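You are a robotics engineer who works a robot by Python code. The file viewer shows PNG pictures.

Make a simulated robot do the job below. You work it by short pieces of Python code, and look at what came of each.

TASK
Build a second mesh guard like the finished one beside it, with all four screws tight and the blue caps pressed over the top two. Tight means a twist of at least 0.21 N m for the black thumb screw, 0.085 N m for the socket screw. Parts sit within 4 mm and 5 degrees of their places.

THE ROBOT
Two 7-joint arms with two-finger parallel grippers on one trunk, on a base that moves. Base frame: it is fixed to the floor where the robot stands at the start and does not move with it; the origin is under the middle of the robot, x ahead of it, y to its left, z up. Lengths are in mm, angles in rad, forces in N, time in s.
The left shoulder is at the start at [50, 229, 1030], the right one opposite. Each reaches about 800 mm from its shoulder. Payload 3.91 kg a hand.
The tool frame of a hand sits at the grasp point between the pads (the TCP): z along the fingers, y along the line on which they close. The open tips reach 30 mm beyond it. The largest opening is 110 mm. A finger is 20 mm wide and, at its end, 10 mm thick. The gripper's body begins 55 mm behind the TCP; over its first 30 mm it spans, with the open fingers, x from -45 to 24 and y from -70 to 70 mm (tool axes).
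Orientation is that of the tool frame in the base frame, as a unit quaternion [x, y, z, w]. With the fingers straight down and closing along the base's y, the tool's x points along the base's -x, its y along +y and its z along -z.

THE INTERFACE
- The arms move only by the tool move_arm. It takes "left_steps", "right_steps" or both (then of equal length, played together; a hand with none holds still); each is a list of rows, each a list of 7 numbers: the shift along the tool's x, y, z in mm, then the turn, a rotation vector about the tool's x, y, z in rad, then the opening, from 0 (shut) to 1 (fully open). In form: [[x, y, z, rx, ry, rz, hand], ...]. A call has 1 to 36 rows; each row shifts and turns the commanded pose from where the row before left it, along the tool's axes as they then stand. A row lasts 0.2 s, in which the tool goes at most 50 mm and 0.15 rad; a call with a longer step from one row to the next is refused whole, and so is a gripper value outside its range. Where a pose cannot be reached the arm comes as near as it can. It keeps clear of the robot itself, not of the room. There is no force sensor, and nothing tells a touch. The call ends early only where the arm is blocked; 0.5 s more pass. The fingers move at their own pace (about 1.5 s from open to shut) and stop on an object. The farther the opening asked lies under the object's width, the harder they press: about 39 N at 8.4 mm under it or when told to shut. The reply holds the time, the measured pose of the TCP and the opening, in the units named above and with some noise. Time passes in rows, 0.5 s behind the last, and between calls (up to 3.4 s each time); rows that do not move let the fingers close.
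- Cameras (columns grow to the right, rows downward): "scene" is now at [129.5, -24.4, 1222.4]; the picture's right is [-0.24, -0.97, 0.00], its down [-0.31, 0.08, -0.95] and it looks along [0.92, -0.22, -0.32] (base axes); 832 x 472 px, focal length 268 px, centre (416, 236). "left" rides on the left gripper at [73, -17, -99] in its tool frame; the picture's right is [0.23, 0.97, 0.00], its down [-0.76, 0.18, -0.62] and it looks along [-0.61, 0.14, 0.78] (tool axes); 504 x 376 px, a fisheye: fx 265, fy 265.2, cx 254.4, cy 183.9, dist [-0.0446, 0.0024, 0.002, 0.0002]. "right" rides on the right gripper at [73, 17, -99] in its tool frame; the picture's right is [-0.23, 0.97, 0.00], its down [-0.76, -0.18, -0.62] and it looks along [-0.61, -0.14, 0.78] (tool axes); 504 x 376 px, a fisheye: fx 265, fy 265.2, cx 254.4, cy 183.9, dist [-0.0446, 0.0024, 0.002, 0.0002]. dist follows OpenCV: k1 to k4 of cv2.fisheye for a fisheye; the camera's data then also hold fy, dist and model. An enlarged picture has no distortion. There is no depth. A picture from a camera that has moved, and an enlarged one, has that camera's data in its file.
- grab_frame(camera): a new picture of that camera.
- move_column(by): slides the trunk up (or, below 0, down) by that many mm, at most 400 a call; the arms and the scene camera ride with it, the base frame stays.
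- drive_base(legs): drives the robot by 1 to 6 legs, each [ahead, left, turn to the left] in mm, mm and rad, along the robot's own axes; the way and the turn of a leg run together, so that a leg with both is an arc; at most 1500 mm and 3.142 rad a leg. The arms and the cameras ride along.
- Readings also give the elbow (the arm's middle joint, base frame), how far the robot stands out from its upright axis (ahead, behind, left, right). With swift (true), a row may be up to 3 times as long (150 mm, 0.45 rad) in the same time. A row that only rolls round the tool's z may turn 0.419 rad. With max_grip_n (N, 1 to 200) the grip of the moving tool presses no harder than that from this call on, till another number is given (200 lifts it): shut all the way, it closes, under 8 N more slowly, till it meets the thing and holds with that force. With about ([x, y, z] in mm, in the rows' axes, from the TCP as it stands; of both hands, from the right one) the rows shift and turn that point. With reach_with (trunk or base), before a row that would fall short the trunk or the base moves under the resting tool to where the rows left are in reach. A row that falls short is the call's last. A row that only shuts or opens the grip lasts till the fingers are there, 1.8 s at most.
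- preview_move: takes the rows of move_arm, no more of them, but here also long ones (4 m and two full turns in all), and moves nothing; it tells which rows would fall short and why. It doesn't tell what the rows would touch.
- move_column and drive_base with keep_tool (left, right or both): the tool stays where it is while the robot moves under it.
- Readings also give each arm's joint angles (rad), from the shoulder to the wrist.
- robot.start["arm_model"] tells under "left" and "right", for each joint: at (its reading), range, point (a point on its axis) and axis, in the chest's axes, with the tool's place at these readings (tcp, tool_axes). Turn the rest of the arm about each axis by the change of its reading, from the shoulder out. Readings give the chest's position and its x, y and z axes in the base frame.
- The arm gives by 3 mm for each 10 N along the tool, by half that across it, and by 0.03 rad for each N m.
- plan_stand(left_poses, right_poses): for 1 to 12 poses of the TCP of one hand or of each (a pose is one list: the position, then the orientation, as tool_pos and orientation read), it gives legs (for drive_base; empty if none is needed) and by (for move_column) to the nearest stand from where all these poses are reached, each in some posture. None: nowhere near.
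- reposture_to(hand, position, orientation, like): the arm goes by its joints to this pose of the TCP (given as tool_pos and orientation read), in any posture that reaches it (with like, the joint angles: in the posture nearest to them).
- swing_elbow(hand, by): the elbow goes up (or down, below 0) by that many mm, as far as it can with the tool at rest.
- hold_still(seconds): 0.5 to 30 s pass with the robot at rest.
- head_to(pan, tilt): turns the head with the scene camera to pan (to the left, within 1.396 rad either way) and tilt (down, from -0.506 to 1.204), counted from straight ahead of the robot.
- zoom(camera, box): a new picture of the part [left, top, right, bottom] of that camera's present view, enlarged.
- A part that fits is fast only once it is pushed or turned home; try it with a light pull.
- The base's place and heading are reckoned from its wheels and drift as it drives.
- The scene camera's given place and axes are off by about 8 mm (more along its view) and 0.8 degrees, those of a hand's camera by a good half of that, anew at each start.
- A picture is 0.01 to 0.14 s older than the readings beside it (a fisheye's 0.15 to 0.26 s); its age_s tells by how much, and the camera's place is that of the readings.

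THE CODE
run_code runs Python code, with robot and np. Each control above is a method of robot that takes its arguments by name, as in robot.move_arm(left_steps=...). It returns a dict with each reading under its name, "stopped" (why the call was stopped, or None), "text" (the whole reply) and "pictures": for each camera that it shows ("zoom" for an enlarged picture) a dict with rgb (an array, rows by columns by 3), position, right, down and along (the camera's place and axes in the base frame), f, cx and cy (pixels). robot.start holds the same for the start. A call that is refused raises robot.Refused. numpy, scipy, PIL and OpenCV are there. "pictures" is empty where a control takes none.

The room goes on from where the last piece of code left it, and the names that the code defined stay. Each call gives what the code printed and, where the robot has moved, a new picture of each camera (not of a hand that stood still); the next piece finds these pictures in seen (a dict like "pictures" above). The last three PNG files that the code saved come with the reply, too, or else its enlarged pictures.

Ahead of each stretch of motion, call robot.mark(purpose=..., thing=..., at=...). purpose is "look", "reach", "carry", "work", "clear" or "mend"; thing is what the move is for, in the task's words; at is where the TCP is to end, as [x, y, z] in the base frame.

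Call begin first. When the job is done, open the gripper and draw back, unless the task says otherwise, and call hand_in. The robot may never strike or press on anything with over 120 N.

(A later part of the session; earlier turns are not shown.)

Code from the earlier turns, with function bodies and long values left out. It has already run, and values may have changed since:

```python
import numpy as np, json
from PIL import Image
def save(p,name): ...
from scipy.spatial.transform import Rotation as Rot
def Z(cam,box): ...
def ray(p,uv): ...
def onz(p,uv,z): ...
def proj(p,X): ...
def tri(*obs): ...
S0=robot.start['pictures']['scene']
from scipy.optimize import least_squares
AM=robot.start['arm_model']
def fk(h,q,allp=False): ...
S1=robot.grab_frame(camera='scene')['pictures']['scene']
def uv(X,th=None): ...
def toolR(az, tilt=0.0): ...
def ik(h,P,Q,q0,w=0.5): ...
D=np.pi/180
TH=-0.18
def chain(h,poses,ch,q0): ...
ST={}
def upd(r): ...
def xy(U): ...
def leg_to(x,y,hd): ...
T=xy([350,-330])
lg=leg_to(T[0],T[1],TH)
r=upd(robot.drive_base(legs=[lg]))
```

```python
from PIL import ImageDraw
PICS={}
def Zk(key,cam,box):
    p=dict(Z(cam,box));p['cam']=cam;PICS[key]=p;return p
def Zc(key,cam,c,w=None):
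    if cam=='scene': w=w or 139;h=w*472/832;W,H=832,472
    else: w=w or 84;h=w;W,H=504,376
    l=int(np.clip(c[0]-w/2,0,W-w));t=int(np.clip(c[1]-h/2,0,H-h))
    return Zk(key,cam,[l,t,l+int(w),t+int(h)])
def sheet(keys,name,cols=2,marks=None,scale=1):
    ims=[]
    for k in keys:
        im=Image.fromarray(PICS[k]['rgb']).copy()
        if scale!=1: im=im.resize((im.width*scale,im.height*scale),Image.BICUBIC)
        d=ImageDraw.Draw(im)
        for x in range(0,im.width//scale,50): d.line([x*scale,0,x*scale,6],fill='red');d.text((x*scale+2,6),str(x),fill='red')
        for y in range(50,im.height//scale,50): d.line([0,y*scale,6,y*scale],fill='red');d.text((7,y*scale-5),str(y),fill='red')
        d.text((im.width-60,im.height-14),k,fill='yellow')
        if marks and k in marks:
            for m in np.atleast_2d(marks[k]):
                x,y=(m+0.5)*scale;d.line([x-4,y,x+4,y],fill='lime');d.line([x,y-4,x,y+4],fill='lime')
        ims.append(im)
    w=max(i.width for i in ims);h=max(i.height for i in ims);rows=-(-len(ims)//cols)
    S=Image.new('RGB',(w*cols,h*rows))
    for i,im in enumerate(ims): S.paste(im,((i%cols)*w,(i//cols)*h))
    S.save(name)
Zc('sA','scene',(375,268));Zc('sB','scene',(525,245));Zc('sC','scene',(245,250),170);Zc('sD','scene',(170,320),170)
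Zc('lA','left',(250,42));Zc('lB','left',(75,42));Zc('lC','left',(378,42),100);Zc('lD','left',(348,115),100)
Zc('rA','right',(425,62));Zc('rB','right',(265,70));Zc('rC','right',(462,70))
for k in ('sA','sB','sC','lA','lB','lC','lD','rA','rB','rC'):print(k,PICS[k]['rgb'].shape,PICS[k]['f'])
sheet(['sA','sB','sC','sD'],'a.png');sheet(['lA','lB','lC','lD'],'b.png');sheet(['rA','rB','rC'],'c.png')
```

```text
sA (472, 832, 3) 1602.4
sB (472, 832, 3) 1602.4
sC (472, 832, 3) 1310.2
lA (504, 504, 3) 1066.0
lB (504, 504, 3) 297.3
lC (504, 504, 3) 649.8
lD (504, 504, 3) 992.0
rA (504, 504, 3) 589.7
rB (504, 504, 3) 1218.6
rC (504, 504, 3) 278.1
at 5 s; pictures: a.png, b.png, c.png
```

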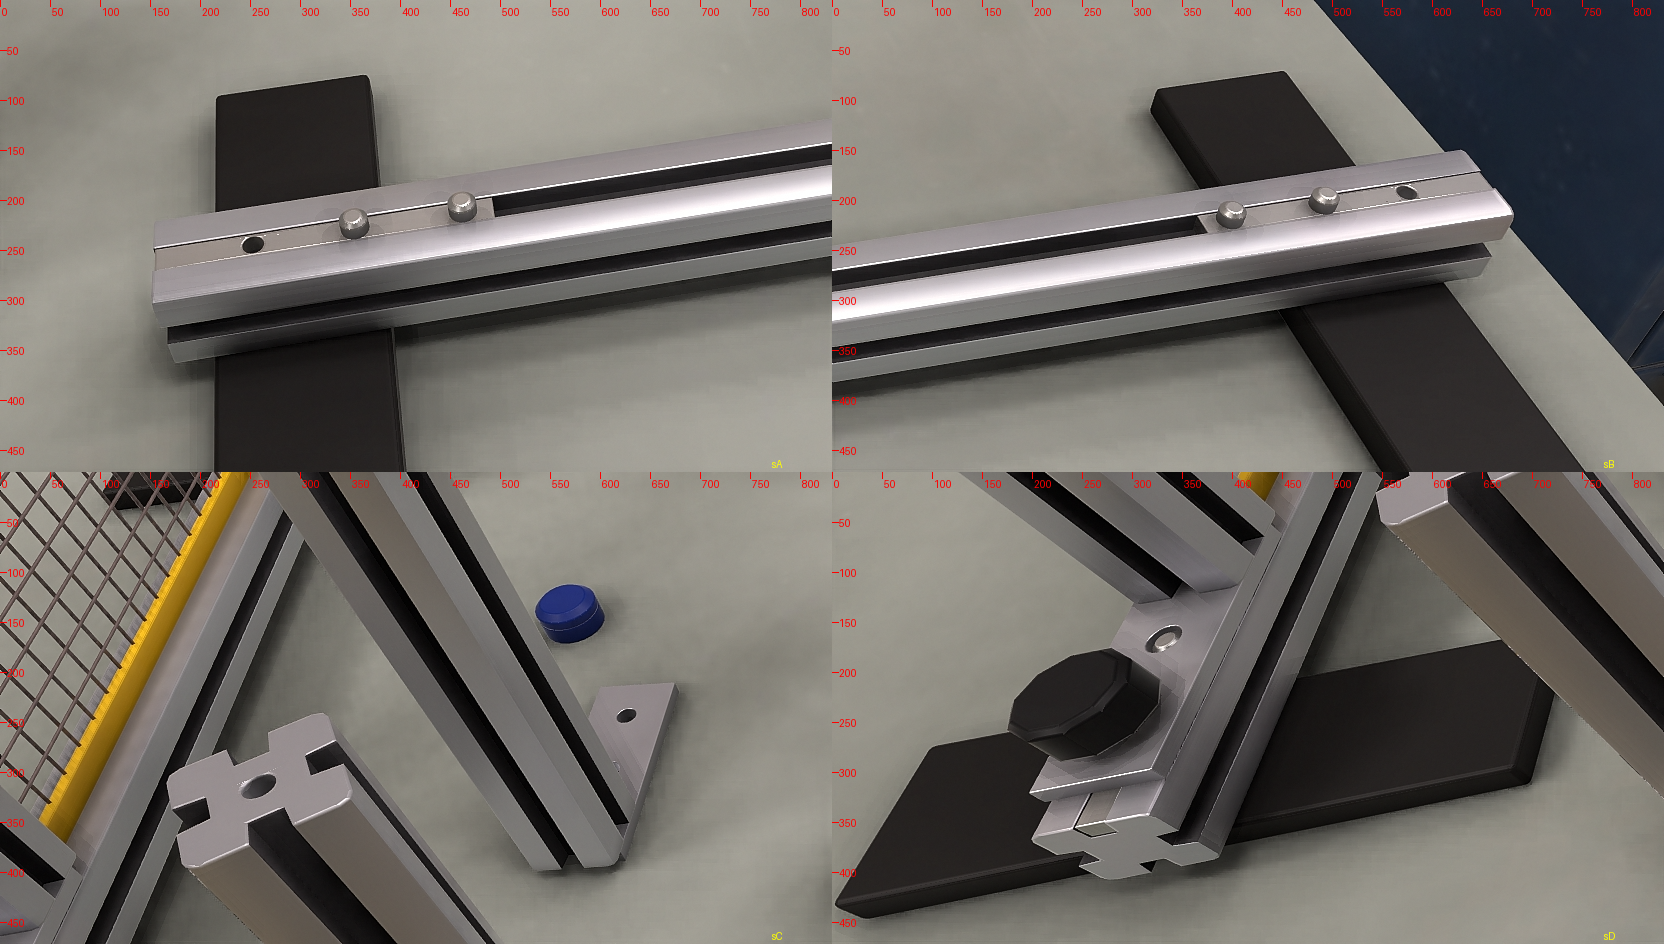

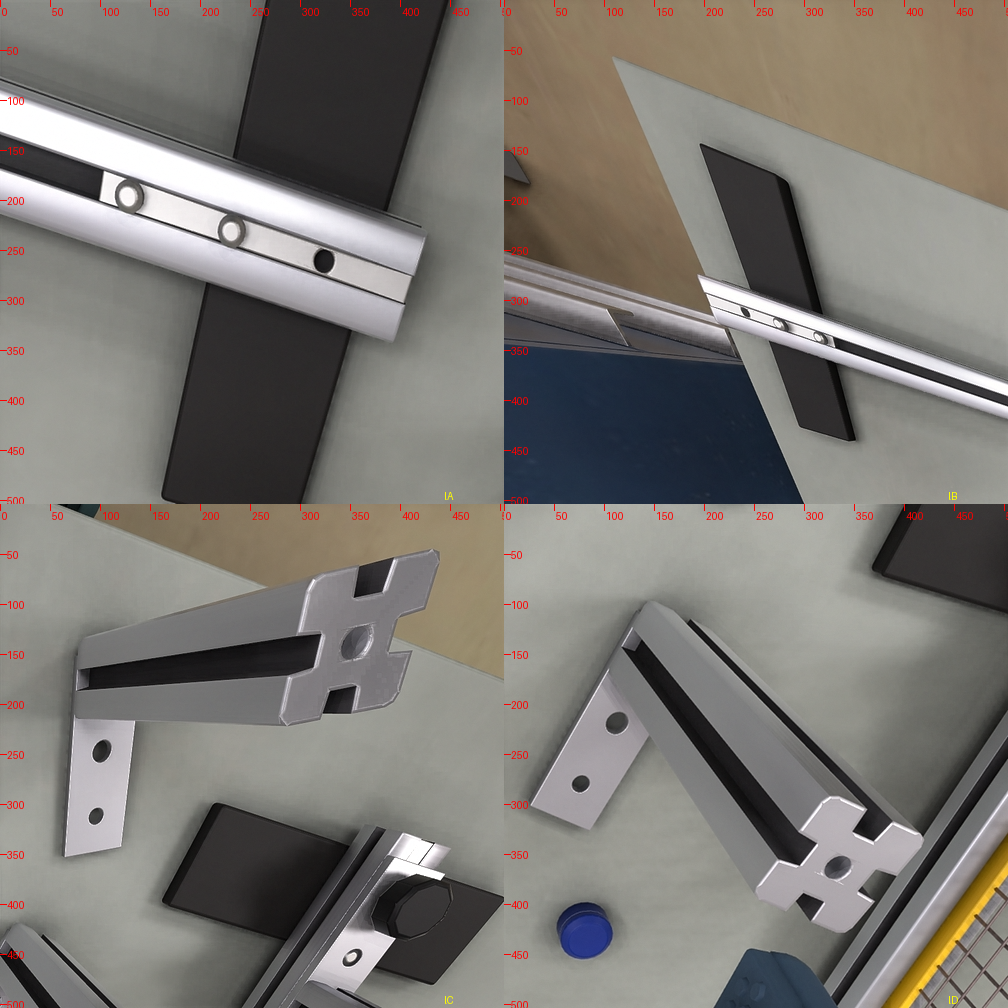

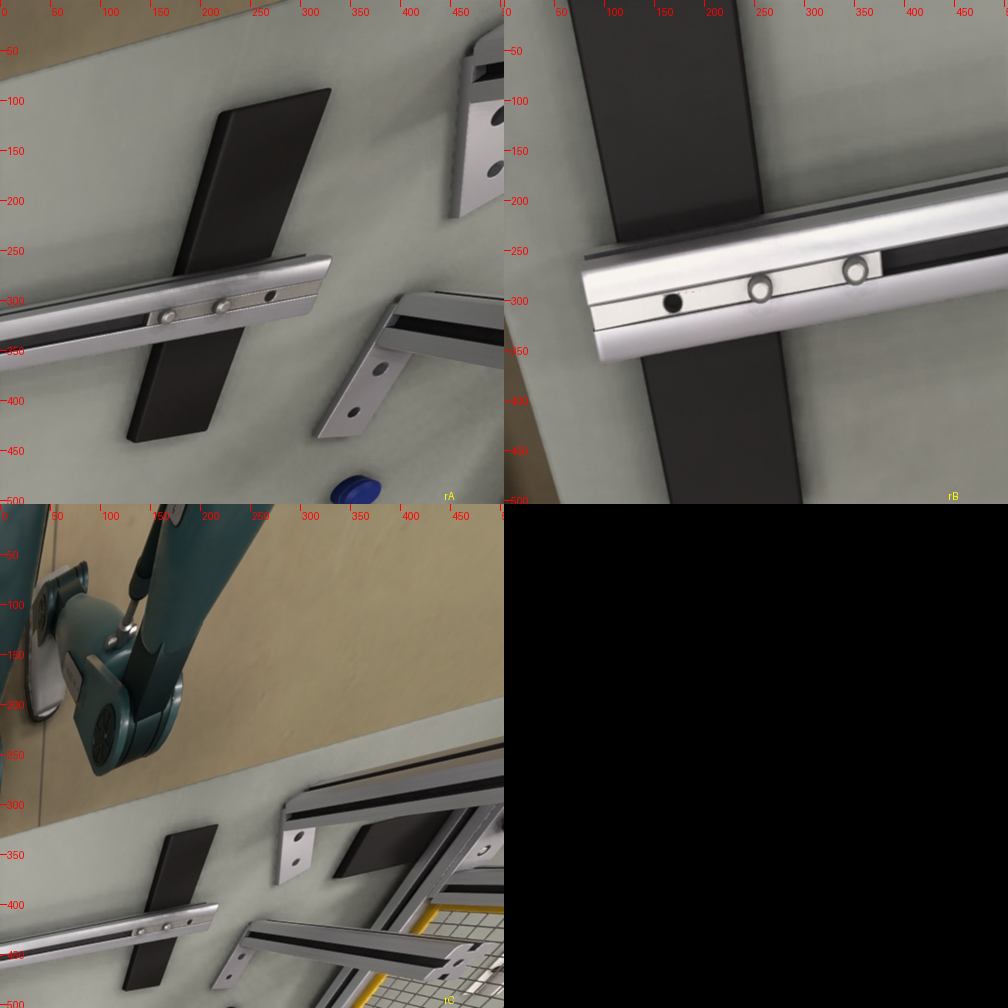

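```python
OBS=[]  # (pic key, point name, (u,v), sigma px)
def ob(k,sig=1.0,**pts):
    for n,p in pts.items():
        OBS[:]=[o for o in OBS if not(o[0]==k and o[1]==n)]
        OBS.append((k,n,np.array(p,float),sig))
CAL={c:np.zeros(6) for c in('scene','left','right')}
PRI={'scene':np.r_[5,5,8,[0.008]*3],'left':np.r_[3,3,4,[0.005]*3],'right':np.r_[3,3,4,[0.005]*3]}
def cal(p,c=None,cam=None,extra=None):
    cam=cam or p['cam'];c=CAL[cam] if c is None else c
    R=np.stack([p['right'],p['down'],p['along']],1)
    U_,_,Vt=np.linalg.svd(R);R=U_@Vt
    pos=np.array(p['position'])+R@c[:3];R=R@Rot.from_rotvec(c[3:]).as_matrix()
    if extra is not None: pos=pos+extra[:3];R=Rot.from_rotvec(extra[3:]).as_matrix()@R
    q=dict(p);q.update(position=pos,right=R[:,0],down=R[:,1],along=R[:,2]);return q
def C(k): return cal(PICS[k])
PT={}
EXTRA=[]   # functions of points dict -> residual list
def posekey(p): return (p['cam'],)+tuple(np.round(np.array(p['position'])/1.5).astype(int))
def BA(verbose=True,show=None):
    cnt={}
    for o in OBS: cnt[o[1]]=cnt.get(o[1],0)+1
    names=[n for n in cnt if cnt[n]>=2]
    obs=[o for o in OBS if o[1] in names]
    for n in names:
        if n not in PT: PT[n]=tri(*[(C(o[0]),o[2]) for o in obs if o[1]==n])[0]
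    groups=[];gi={}
    for k in dict.fromkeys(o[0] for o in obs):
        p=PICS[k]
        for j,g in enumerate(groups):
            if g['cam']==p['cam'] and np.linalg.norm(g['position']-p['position'])<1.5 and np.linalg.norm(g['along']-p['along'])<0.005: gi[k]=j;break
        else: gi[k]=len(groups);groups.append(p)
    cams=list(CAL);sg=np.r_[[0.4]*3,[0.001]*3]
    x0=np.r_[np.concatenate([CAL[c]/PRI[c] for c in cams]),np.zeros(6*len(groups)),np.concatenate([PT[n] for n in names])]
    no=18+6*len(groups)
    def f(x):
        cs={c:x[6*i:6*i+6]*PRI[c] for i,c in enumerate(cams)}
        P={n:x[no+3*i:no+3*i+3] for i,n in enumerate(names)}
        pc={k:cal(PICS[k],cs[PICS[k]['cam']],extra=x[18+6*j:24+6*j]*sg) for k,j in gi.items()}
        r=[(proj(pc[k],P[n])-p)/s for k,n,p,s in obs]
        return np.concatenate(r+[x[:no]]+[np.atleast_1d(e(P)) for e in EXTRA])
    s=least_squares(f,x0,loss='soft_l1',f_scale=2.0,max_nfev=30)
    for i,c in enumerate(cams): CAL[c]=s.x[6*i:6*i+6]*PRI[c]
    cov=np.sqrt(np.diag(np.linalg.pinv(s.jac.T@s.jac)))
    for i,n in enumerate(names): PT[n]=s.x[no+3*i:no+3*i+3]
    if verbose:
        for i,c in enumerate(cams): print(c,CAL[c][:3],CAL[c][3:]*1000,'+-',(cov[6*i:6*i+6]*PRI[c])[:3],(cov[6*i:6*i+6]*PRI[c])[3:]*1000)
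        for i,n in enumerate(names):
            if show is None or n in show: print(n,PT[n],'+-',cov[no+3*i:no+3*i+3])
        res=s.fun[:2*len(obs)].reshape(-1,2);print('rms',np.sqrt((res**2).mean()),'max pose dev',np.abs(s.x[18:no]).max())
        for o,r_ in zip(obs,res):
            if np.linalg.norm(r_)>2.2: print('  big',o[0],o[1],r_)
ob('sA',LH=(253,244),LA=(353.5,217.5),LB=(462,200.5))
ob('sB',RB=(400,209),RA=(493,194.5),RH=(574.5,191.5))
ob('sC',P1T=(258,313),P2O=(626,243))
ob('lA',LB=(129,196),LA=(231.5,230),LH=(324,260.5))
ob('lB',RH=(241,312.5),RA=(275,324),RB=(313.5,337.5))
ob('lC',P1T=(358,139),P1I=(102,247),P1O=(96,312))
ob('lD',P2T=(333,362),P2I=(113,218),P2O=(77,279))
ob('rA',LB=(167.5,317),LA=(222.5,306),LH=(270,296),P2I=(380,369),P2O=(354,412))
ob('rB',RH=(169,302),RA=(256,289),RB=(351,271))
ob('rC',P1I=(299,332),P1O=(296,358),P2T=(459,458))
EXTRA[:]=[lambda P:[(P['LH'][2]-P['RH'][2])/0.2,(P['P1T'][2]-P['P2T'][2])/0.2,(P['P1O'][2]-P['P2O'][2])/0.2,(P['P1I'][2]-P['P1O'][2])/0.2,(P['P2I'][2]-P['P2O'][2])/0.2,(P['LA'][2]-P['RA'][2])/0.2,(P['LB'][2]-P['RB'][2])/0.2,(P['LA'][2]-P['LB'][2])/0.2]]
BA()
d=lambda a,b:np.linalg.norm((PT[a]-PT[b])[:2])
print(d('LH','LA'),d('LA','LB'),d('LB','RB'),d('RA','RB'),d('RH','RA'),d('P1O','P1I'),d('P1I','P1T'),d('P2O','P2I'),d('P2I','P2T'))
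```

```text
scene [-3.91  1.47  0.44] [-1.96 -8.09  7.65] +- [2.58 3.2  3.12] [4.41 4.05 2.94]
left [-1.11 -0.9  -0.28] [-3.22 -2.76 -1.73] +- [2.56 2.31 2.96] [4.06 3.3  3.45]
right [ 0.01  0.97 -0.56] [ 2.82 -3.16 -3.55] +- [2.82 2.29 2.85] [3.86 3.87 3.53]
LH [ 703.87 -423.59  818.48] +- [3.28 2.95 5.81]
LA [ 697.5  -451.44  823.02] +- [3.2  2.73 5.72]
LB [ 691.06 -481.04  823.02] +- [3.14 2.54 5.71]
RB [ 636.01 -727.54  823.03] +- [2.87 3.15 5.71]
RA [ 629.46 -756.97  823.  ] +- [2.87 3.44 5.72]
RH [ 623.27 -784.74  818.48] +- [2.88 3.76 5.82]
P1T [ 640.   -301.19  966.01] +- [2.78 4.01 4.08]
P2O [ 825.84 -326.85  781.49] +- [4.69 4.09 6.6 ]
P1I [ 669.79 -293.38  781.5 ] +- [3.23 4.4  6.61]
P1O [ 697.55 -287.15  781.5 ] +- [3.43 4.49 6.61]
P2T [ 769.15 -309.34  966.01] +- [3.76 3.98 4.09]
P2I [ 799.07 -317.78  781.49] +- [4.37 4.17 6.6 ]
rms 0.3165738838239884 max pose dev 0.1697060159100901
28.56875364740933 30.293107873649113 252.5689768964602 30.15391806679454 28.448045531873568 28.451028885268666 30.79759008538402 28.265664941972684 31.08979406862431
at 5 s; pictures: none, as the robot has not moved
```

```python
from scipy.spatial.transform import Slerp
def pose(h): return np.array(ST[h+'_tool_pos'],float),Rot.from_quat(ST[h+'_orientation']).as_matrix()
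GR={'left':1.0,'right':1.0}
def sample(h,wps,smooth=True,start=None):
    # wps: dicts p,R,g,v (mm per row),w (rad per row),n (rows)
    P,Q=start if start is not None else pose(h);g=GR[h];L=[(P,Q,g)]
    for w in wps:
        P1=np.array(w.get('p',P),float);Q1=w.get('R',Q);g1=w.get('g',g)
        rv=Rot.from_matrix(Q.T@Q1).as_rotvec()
        n=max(int(np.ceil(np.linalg.norm(P1-P)/w.get('v',42))),int(np.ceil(np.linalg.norm(rv)/w.get('w',0.135))),w.get('n',1))
        for i in range(1,n+1):
            s=i/n;L.append((P+(P1-P)*s,Q@Rot.from_rotvec(rv*s).as_matrix(),g1))
        P,Q,g=P1,Q1,g1
    if smooth and len(L)>2:
        E=[L[0]]*2+L+[L[-1]]*2;O=[]
        for i in range(1,len(E)-1):
            wt=np.array([.25,.5,.25])
            O.append((sum(a*e[0] for a,e in zip(wt,E[i-1:i+2])),Rot.from_matrix([e[1] for e in E[i-1:i+2]]).mean(wt).as_matrix(),E[i][2]))
        L=[L[0]]+O[2:]
    return L
def rows_of(L):
    out=[]
    for a,b in zip(L[:-1],L[1:]):
        out.append([round(float(x),3) for x in a[1].T@(b[0]-a[0])]+[round(float(x),5) for x in Rot.from_matrix(a[1].T@b[1]).as_rotvec()]+[float(b[2])])
    return out
def brief(r,hs=('left','right')):
    print('t',r['time_s'],'stopped',r['stopped'])
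    for h in hs:
        P,Q=pose(h);print(h,P,'az %.2f'%(np.arctan2(-Q[0,1],Q[1,1])/D+180),'zaxis',np.round(Q[:,2],4).tolist(),'gap',ST[h+'_finger_gap'],'q',ST[h+'_joint angles'],'elb',ST[h+'_elbow'])
    for l in r['text'].split('\n'):
        if not any(l.startswith(k) for k in ('time_s','left_','right_','trunk tr','robot x','stands','chest','head pan')): print('  >',l)
def play(rows,preview=False,quiet=False,**kw):
    n=max(len(v) for v in rows.values())
    rows={h:v+[[0,0,0,0,0,0,v[-1][6]]]*(n-len(v)) for h,v in rows.items()}
    for i in range(0,n,36):
        a={h+'_steps':v[i:i+36] for h,v in rows.items()}
        if preview:
            print(n,'rows:',robot.preview_move(**a)['text']);return
        r=upd(robot.move_arm(**a,**kw))
        for h,v in rows.items(): GR[h]=v[min(i+35,n-1)][6]
        if r['stopped']: break
    if not quiet or r['stopped']: brief(r,list(rows))
    return r
def go(left=None,right=None,preview=False,smooth=True,**kw):
    rows={}
    if left: rows['left']=rows_of(sample('left',left,smooth))
    if right: rows['right']=rows_of(sample('right',right,smooth))
    return play(rows,preview,**kw)
def mark(p,t,at): robot.mark(purpose=p,thing=t,at=[float(x) for x in at])
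mark('reach','posts',ST['left_tool_pos'])
r=upd(robot.move_column(by=160,keep_tool='both'));print(r['text'])
azof=lambda d:np.arctan2(d[1],d[0])
print('plate dirs',azof(PT['P1O']-PT['P1I'])/D,azof(PT['P1O']-PT['P1T'])/D,azof(PT['P2O']-PT['P2I'])/D,azof(PT['P2O']-PT['P2T'])/D,'rail',azof(PT['LH']-PT['RH'])/D)
```

```text
time_s: 8.1
left_tool_pos: [737.4, -435.9, 1091.6]
left_orientation: [0.085, 0.996, 0.002, 0.0]
left_finger_gap: 110.3
left_joint angles: [1.688, 0.323, -1.431, 1.614, -1.45, 1.742, -1.833]
left_elbow: [690.2, -144.1, 1228.5]
right_tool_pos: [595.5, -762.5, 1136.1]
right_orientation: [0.086, 0.996, 0.0, 0.001]
right_finger_gap: 110.0
right_joint angles: [-0.258, 2.143, 0.454, 2.053, -1.016, 1.44, -2.492]
right_elbow: [324.2, -886.7, 1353.4]
trunk travel left (down, up): [-410.0, 93.0]
robot x, y, heading: [298.1, -388.8, -0.173]
stands out: [488.0, 295.0, 368.0, 560.0]
chest position: [294.6, -388.3, 1190.2]
chest axes: [[0.9855, -0.1699, 0.0001], [0.1699, 0.9855, 0.0], [-0.0001, 0.0, 1.0]]
head pan, tilt: [-0.239, 0.798]
plate dirs 12.642067603423751 13.714528306952866 -18.723249363540692 -17.160443866195436 rail 77.41999490002323
at 8 s; pictures: scene
```

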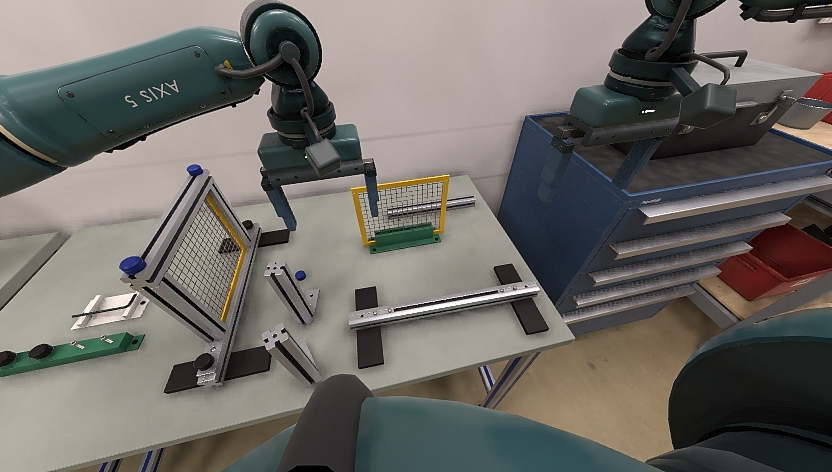

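```python
def Zk(key,cam,box):
    p=dict(Z(cam,box));p['cam']=cam;p['tool']={h:pose(h) for h in('left','right')};PICS[key]=p;return p
def full(cam):
    p=dict(robot.grab_frame(camera=cam)['pictures'][cam]);p['cam']=cam;p['tool']={h:pose(h) for h in('left','right')};return p
def Zp(key,cam,X,w=None):
    f=cal(full(cam));return Zc(key,cam,proj(f,X),w)
Zp('sE','scene',PT['LA']);Zp('sF','scene',PT['RA']);Zc('sG','scene',(290,300));Zc('sH','scene',(320,195))
Zc('sI','scene',(615,150),170);Zc('sJ','scene',(430,205))
PICS['lF']=full('left');PICS['rF']=full('right')
sheet(['sE','sF','sG','sH','sI','sJ'],'a.png');sheet(['lF'],'b.png',1,scale=3);sheet(['rF'],'c.png',1,scale=3)
```

```text
at 8 s; pictures: a.png, b.png, c.png
```

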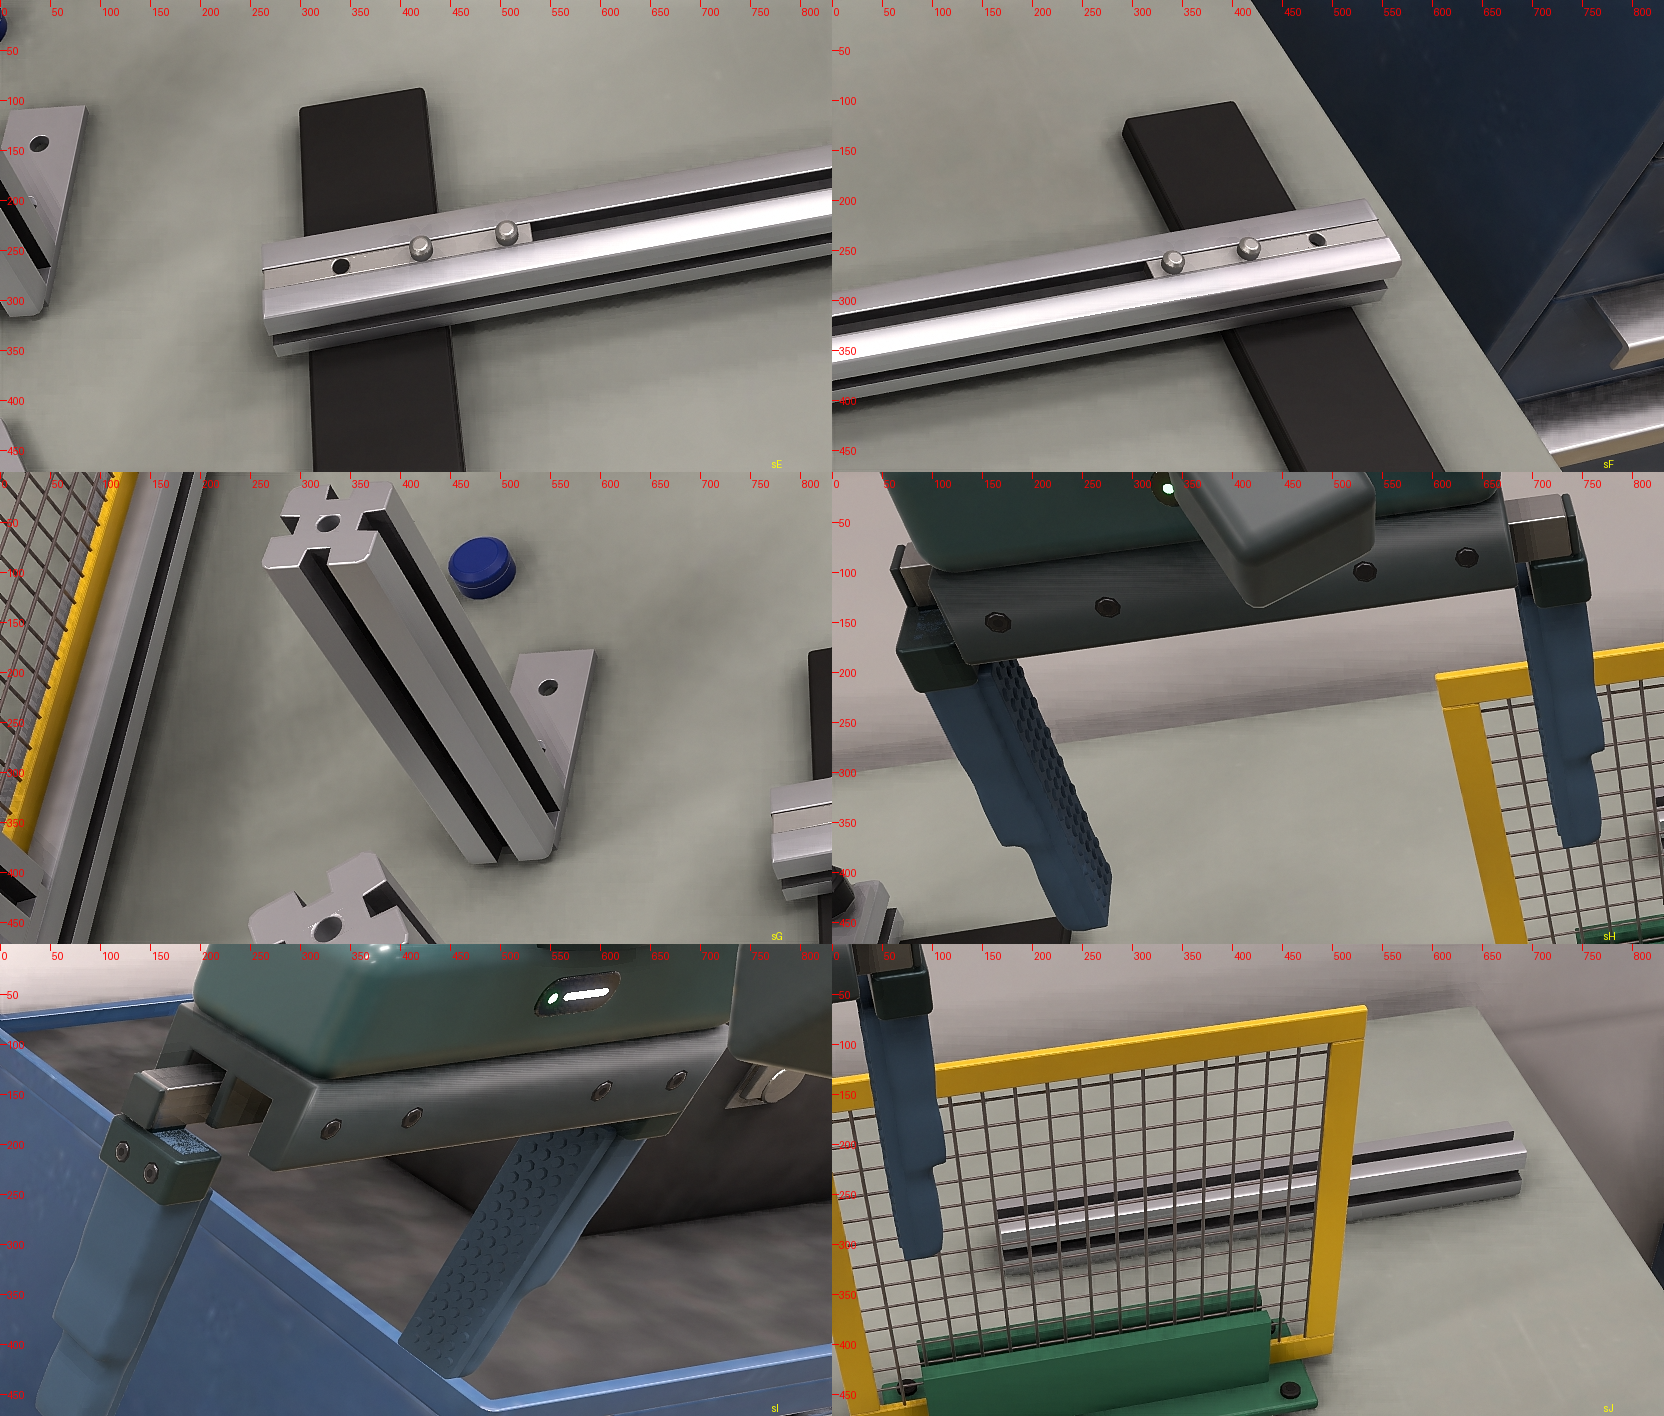

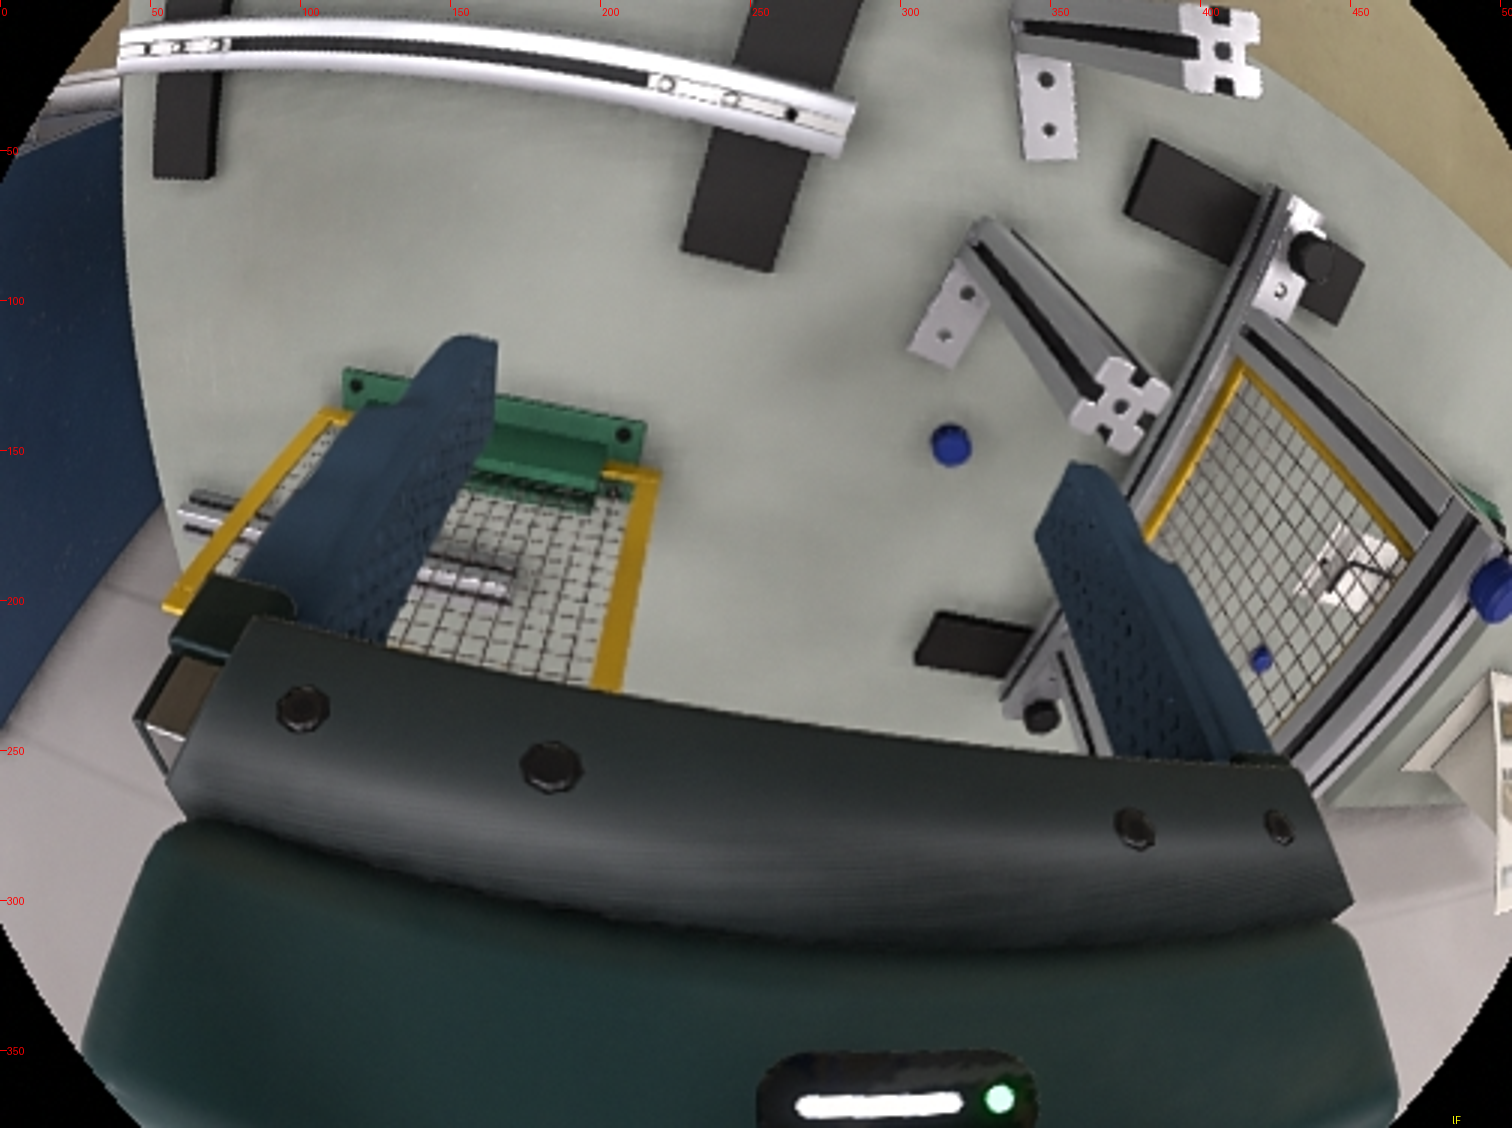

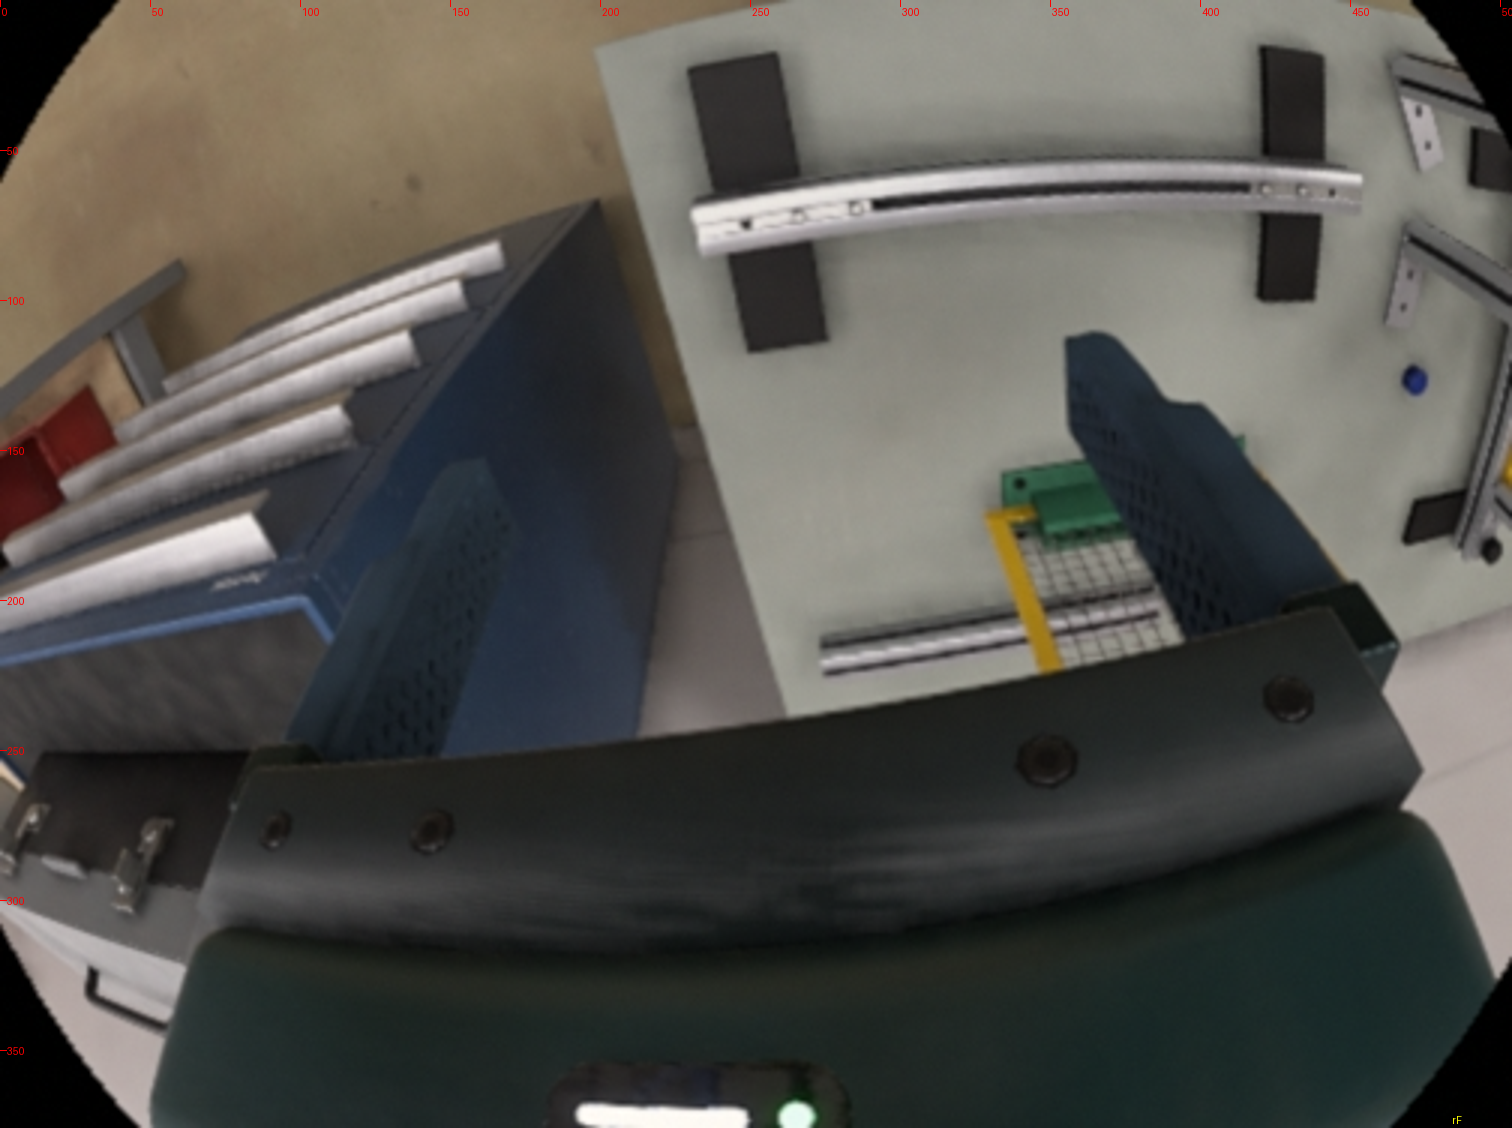

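```python
TOBS=[]  # (key, hand, bolt index, uv, sigma)
BOLT=np.array([22,28,50,-65.])
def boltp(b,i): return np.array([b[0],[-b[2],-b[1],b[1],b[2]][i],b[3]])
def tob(k,h,pts,sig=1.0):
    for i,p in enumerate(pts):
        if p is not None: TOBS.append((k,h,i,np.array(p,float),sig))
tob('lF','left',[np.array(p)/3-.17 for p in((302,708),(551,766),(1135,829),(1280,827))],0.6)
tob('rF','right',[np.array(p)/3-.17 for p in((275,831),(432,832),(1047,760),(1289,697))],0.6)
tob('sH','left',[(634.5,85),(533,100),(275,135),(165,150)],1.5)
tob('sI','right',[(677,135),(602,146),(412,173),(331,185)],1.5)
def BA(verbose=True,show=None):
    cnt={}
    for o in OBS: cnt[o[1]]=cnt.get(o[1],0)+1
    names=[n for n in cnt if cnt[n]>=2]
    obs=[o for o in OBS if o[1] in names]
    for n in names:
        if n not in PT: PT[n]=tri(*[(C(o[0]),o[2]) for o in obs if o[1]==n])[0]
    groups=[];gi={}
    for k in dict.fromkeys([o[0] for o in obs]+[o[0] for o in TOBS]):
        p=PICS[k]
        for j,g in enumerate(groups):
            if g['cam']==p['cam'] and np.linalg.norm(g['position']-p['position'])<0.6 and np.linalg.norm(g['along']-p['along'])<0.002: gi[k]=j;break
        else: gi[k]=len(groups);groups.append(p)
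    cams=list(CAL);sg=np.r_[[0.4]*3,[0.001]*3]
    x0=np.r_[np.concatenate([CAL[c]/PRI[c] for c in cams]),np.zeros(6*len(groups)),np.concatenate([PT[n] for n in names]),BOLT]
    no=18+6*len(groups)
    def f(x):
        cs={c:x[6*i:6*i+6]*PRI[c] for i,c in enumerate(cams)}
        P={n:x[no+3*i:no+3*i+3] for i,n in enumerate(names)}
        pc={k:cal(PICS[k],cs[PICS[k]['cam']],extra=x[18+6*j:24+6*j]*sg) for k,j in gi.items()}
        r=[(proj(pc[k],P[n])-p)/s for k,n,p,s in obs]
        for k,h,i,p,s in TOBS:
            T,Q=PICS[k]['tool'][h];pp=pc[k] if PICS[k]['cam']!=h else cal(PICS[k],cs[h])
            r.append((proj(pp,T+Q@boltp(x[-4:],i))-p)/s)
        return np.concatenate(r+[x[:no]]+[np.atleast_1d(e(P)) for e in EXTRA])
    s=least_squares(f,x0,loss='soft_l1',f_scale=2.0,max_nfev=20)
    for i,c in enumerate(cams): CAL[c]=s.x[6*i:6*i+6]*PRI[c]
    cov=np.sqrt(np.diag(np.linalg.pinv(s.jac.T@s.jac)));BOLT[:]=s.x[-4:]
    for i,n in enumerate(names): PT[n]=s.x[no+3*i:no+3*i+3]
    if verbose:
        for i,c in enumerate(cams): print(c,CAL[c][:3],CAL[c][3:]*1000,'+-',(cov[6*i:6*i+6]*PRI[c])[:3],(cov[6*i:6*i+6]*PRI[c])[3:]*1000)
        for i,n in enumerate(names):
            if show is None or n in show: print(n,PT[n],'+-',cov[no+3*i:no+3*i+3])
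        res=s.fun[:2*len(obs+TOBS)].reshape(-1,2);print('bolt',BOLT,'rms',np.sqrt((res**2).mean()),'max pose dev',np.abs(s.x[18:no]).max())
        for o,r_ in zip(obs+TOBS,res):
            if np.linalg.norm(r_)>2.2: print('  big',o[:3],r_)
ob('sE',LH=(341,266),LA=(421,244.5),LB=(506.5,229.5),P2O=(39,143.5))
ob('sF',RB=(341,259),RA=(417.5,245),RH=(485.5,239))
ob('sG',P2T=(328,51),P2O=(548,215),P1T=(328,456))
BA()
print(d('LH','LA'),d('LA','LB'),d('LB','RB'),d('RA','RB'),d('RH','RA'),d('P1O','P1I'),d('P1I','P1T'),d('P2O','P2I'),d('P2I','P2T'))
```

```text
scene [-0.79 -0.88  3.72] [ 2.42 -3.76 15.  ] +- [1.   2.05 2.67] [2.53 2.05 1.1 ]
left [-4.78 -1.25 -0.98] [ -5.39 -10.74   0.49] +- [0.55 1.96 2.66] [2.78 2.03 1.48]
right [-1.54  0.35 -0.37] [ 1.46 -6.63  3.4 ] +- [0.55 1.96 2.66] [2.49 1.73 1.34]
LH [ 703.73 -430.18  824.23] +- [2.47 0.63 2.73]
LA [ 697.32 -457.61  828.6 ] +- [2.46 0.6  2.7 ]
LB [ 690.71 -486.72  828.58] +- [2.46 0.58 2.69]
RB [ 634.32 -729.33  828.56] +- [2.47 0.8  2.7 ]
RA [ 627.59 -758.37  828.57] +- [2.47 0.86 2.7 ]
RH [ 621.21 -785.7   824.23] +- [2.48 0.95 2.73]
P1T [ 641.33 -309.    969.38] +- [2.35 0.63 2.52]
P2O [ 824.36 -336.06  788.74] +- [2.72 0.95 2.97]
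P1I [ 671.13 -302.3   788.75] +- [2.53 1.1  2.98]
P1O [ 698.42 -296.38  788.75] +- [2.55 1.13 2.98]
P2T [ 768.64 -317.35  969.4 ] +- [2.44 0.69 2.53]
P2I [ 797.99 -327.09  788.74] +- [2.68 1.02 2.98]
bolt [ 23.94  25.18  45.93 -66.03] rms 0.4047518026217934 max pose dev 1.3684455676699818
28.16468152460356 29.85114376484095 249.0759628709627 29.80899299435643 28.069829686014355 27.928331396997507 30.54336347341059 27.846866165000932 30.92437729664959
at 8 s; pictures: none, as the robot has not moved
```

```python
TH=azof(PT['LH']-PT['RH'])-np.pi/2;print('TH',TH,TH/D)
f=cal(full('scene'))
print('finished caps',uv(onz(f,(131,263),1055)),uv(onz(f,(195,168),1055)))
azP2=azof(PT['P2O']-PT['P2I']);print(azP2/D)
T=np.r_[PT['P2T'][:2],1022]
W=[dict(p=T,R=toolR(azP2-90*D),g=0.55)]
go(left=W,preview=True)
mark('reach','far post',T)
go(left=W)
Zp('lG','left',PT['P2T'],110);Zp('lH','left',PT['P2O']);Zp('lI','left',PT['P1O']);Zp('lJ','left',PT['P1T'])
sheet(['lG','lH','lI','lJ'],'a.png',marks={k:[proj(C(k),PT[n]) for n in('P2T','P2O','P2I','P1O','P1I','P1T')] for k in('lG','lH','lI','lJ')})
```

```text
TH -0.22807620939593543 -13.06780420572911
finished caps [ 792.77   14.98 1055.  ] [1040.07   21.61 1055.  ]
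-18.777604577136163
12 rows: every row is in reach
t 10.7 stopped None
left [ 768.  -316.  1021.8] az 251.20 zaxis [0.0035, -0.0049, -1.0] gap 60.7 q [1.574, 0.686, -1.506, 1.796, -1.555, 1.632, -0.62] elb [662.7, -35.3, 1192.2]
  > left joints allow a turn about the tool's z of: [2.269, -3.491]
at 11 s; pictures: scene, left, a.png
```

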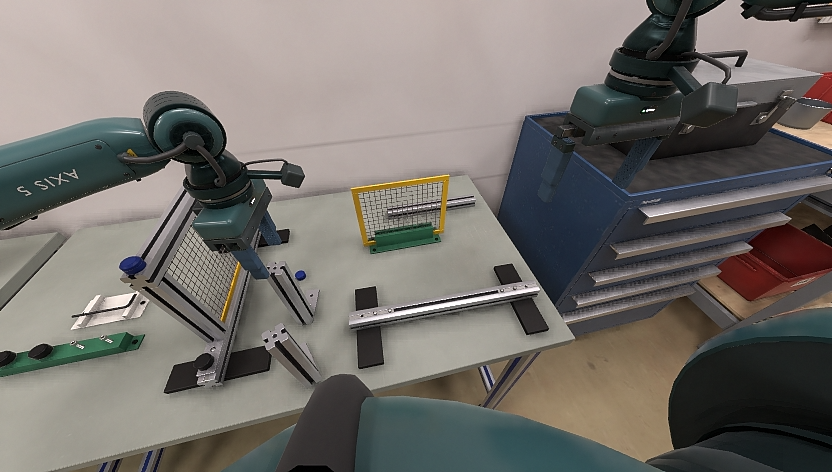

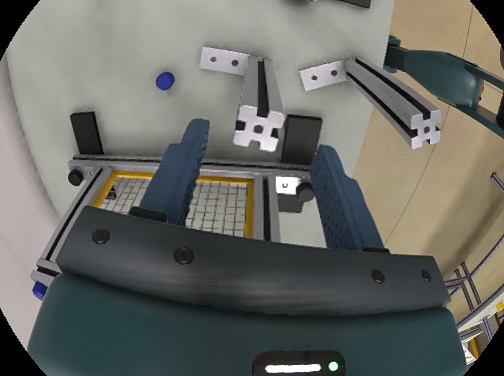

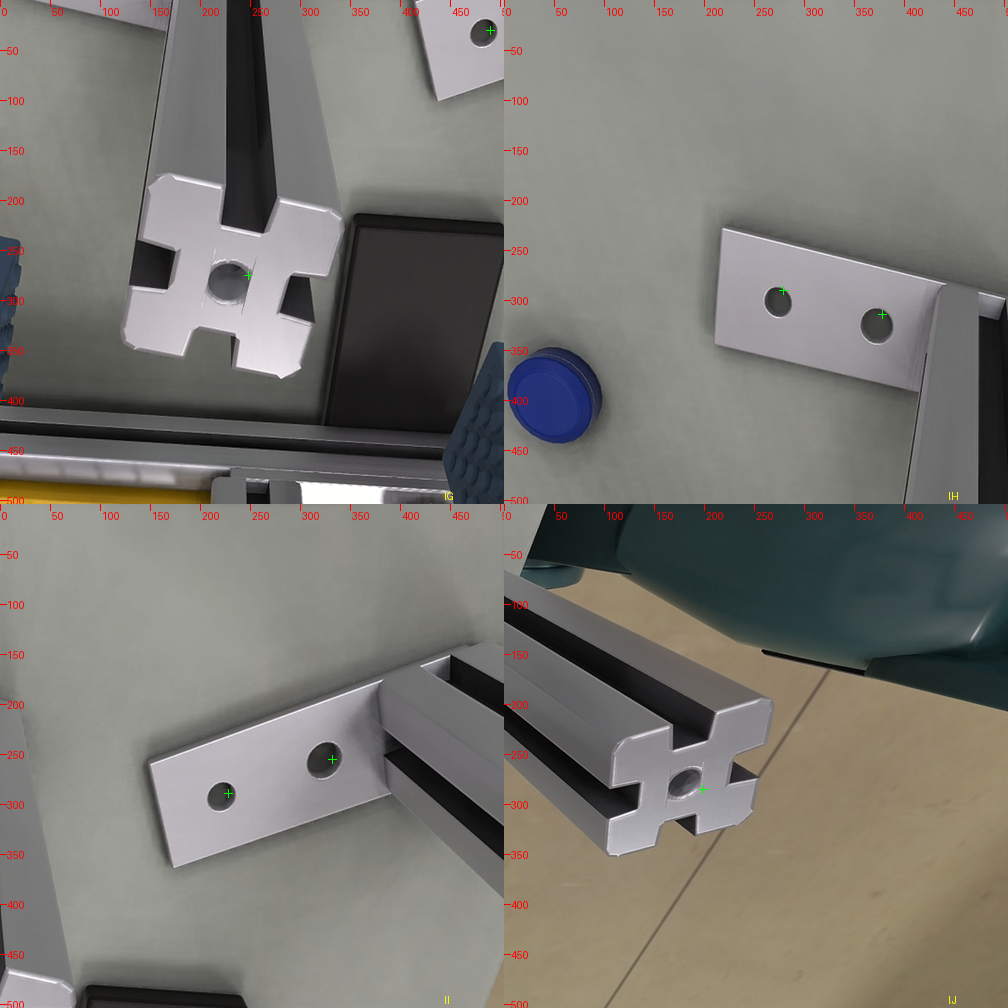

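```python
ob('lG',P2T=(228.5,281.5),P1O=(483.5,32.5))
ob('lH',P2O=(274,302),P2I=(373,325.5))
ob('lI',P1O=(221.5,293),P1I=(324,256))
ob('lJ',P1T=(181,279))
BA()
print(d('LH','LA'),d('LA','LB'),d('LB','RB'),d('RA','RB'),d('RH','RA'),d('P1O','P1I'),d('P1I','P1T'),d('P2O','P2I'),d('P2I','P2T'))
Zc('sK','scene',(245,235))
def finger_pts(h,gap,tp=None):
    T,Q=tp or pose(h)
    return np.array([T+Q@np.array([x,s*(gap/2+t),30]) for s in(-1,1) for x in(-10,10) for t in(0,10)])
PICS['lF2']=full('left')
sheet(['sK'],'a.png',1,marks={'sK':proj(C('sK'),finger_pts('left',ST['left_finger_gap']))},scale=2)
sheet(['lF2'],'b.png',1,marks={'lF2':proj(C('lF2'),finger_pts('left',ST['left_finger_gap']))},scale=3)
```

```text
scene [ 0.29 -1.2   3.96] [ 0.35 -6.81 14.2 ] +- [0.8  1.74 1.76] [2.   1.98 1.12]
left [-4.82 -0.77 -0.29] [ -1.54 -10.46   3.13] +- [0.25 1.48 1.91] [1.71 1.83 1.46]
right [-1.41  0.63  0.41] [ 2.18 -6.95  2.71] +- [0.2  1.47 1.91] [2.06 1.75 1.35]
LH [ 704.5  -429.52  822.03] +- [0.64 0.4  2.52]
LA [ 698.06 -457.08  826.49] +- [0.63 0.36 2.5 ]
LB [ 691.43 -486.3   826.48] +- [0.63 0.35 2.5 ]
RB [ 635.09 -729.63  826.48] +- [0.75 0.55 2.5 ]
RA [ 628.38 -758.74  826.48] +- [0.78 0.6  2.5 ]
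RH [ 622.04 -786.17  822.05] +- [0.81 0.67 2.52]
P1T [ 642.45 -307.9   967.02] +- [0.57 0.4  2.37]
P2O [ 825.63 -334.4   786.12] +- [0.85 0.67 2.65]
P1I [ 671.49 -301.85  786.23] +- [0.67 0.7  2.66]
P1O [ 698.74 -295.56  786.19] +- [0.66 0.7  2.65]
P2T [ 771.04 -315.66  966.99] +- [0.6  0.49 2.38]
P2I [ 799.15 -325.36  786.08] +- [0.79 0.68 2.65]
bolt [ 23.35  25.13  45.85 -65.63] rms 0.8092507311544679 max pose dev 2.3639475193540607
  big ('lC', 'P1T', array([358., 139.])) [-3.86 -0.03]
  big ('lD', 'P2T', array([333., 362.])) [1.02 2.2 ]
  big ('lJ', 'P1T', array([181., 279.])) [0.75 4.19]
28.30130886073331 29.962868724347622 249.7655850966971 29.876517859724405 28.156103537049304 27.969499393906975 29.66686739506419 27.97844268801309 29.734489389749207
at 11 s; pictures: a.png, b.png
```

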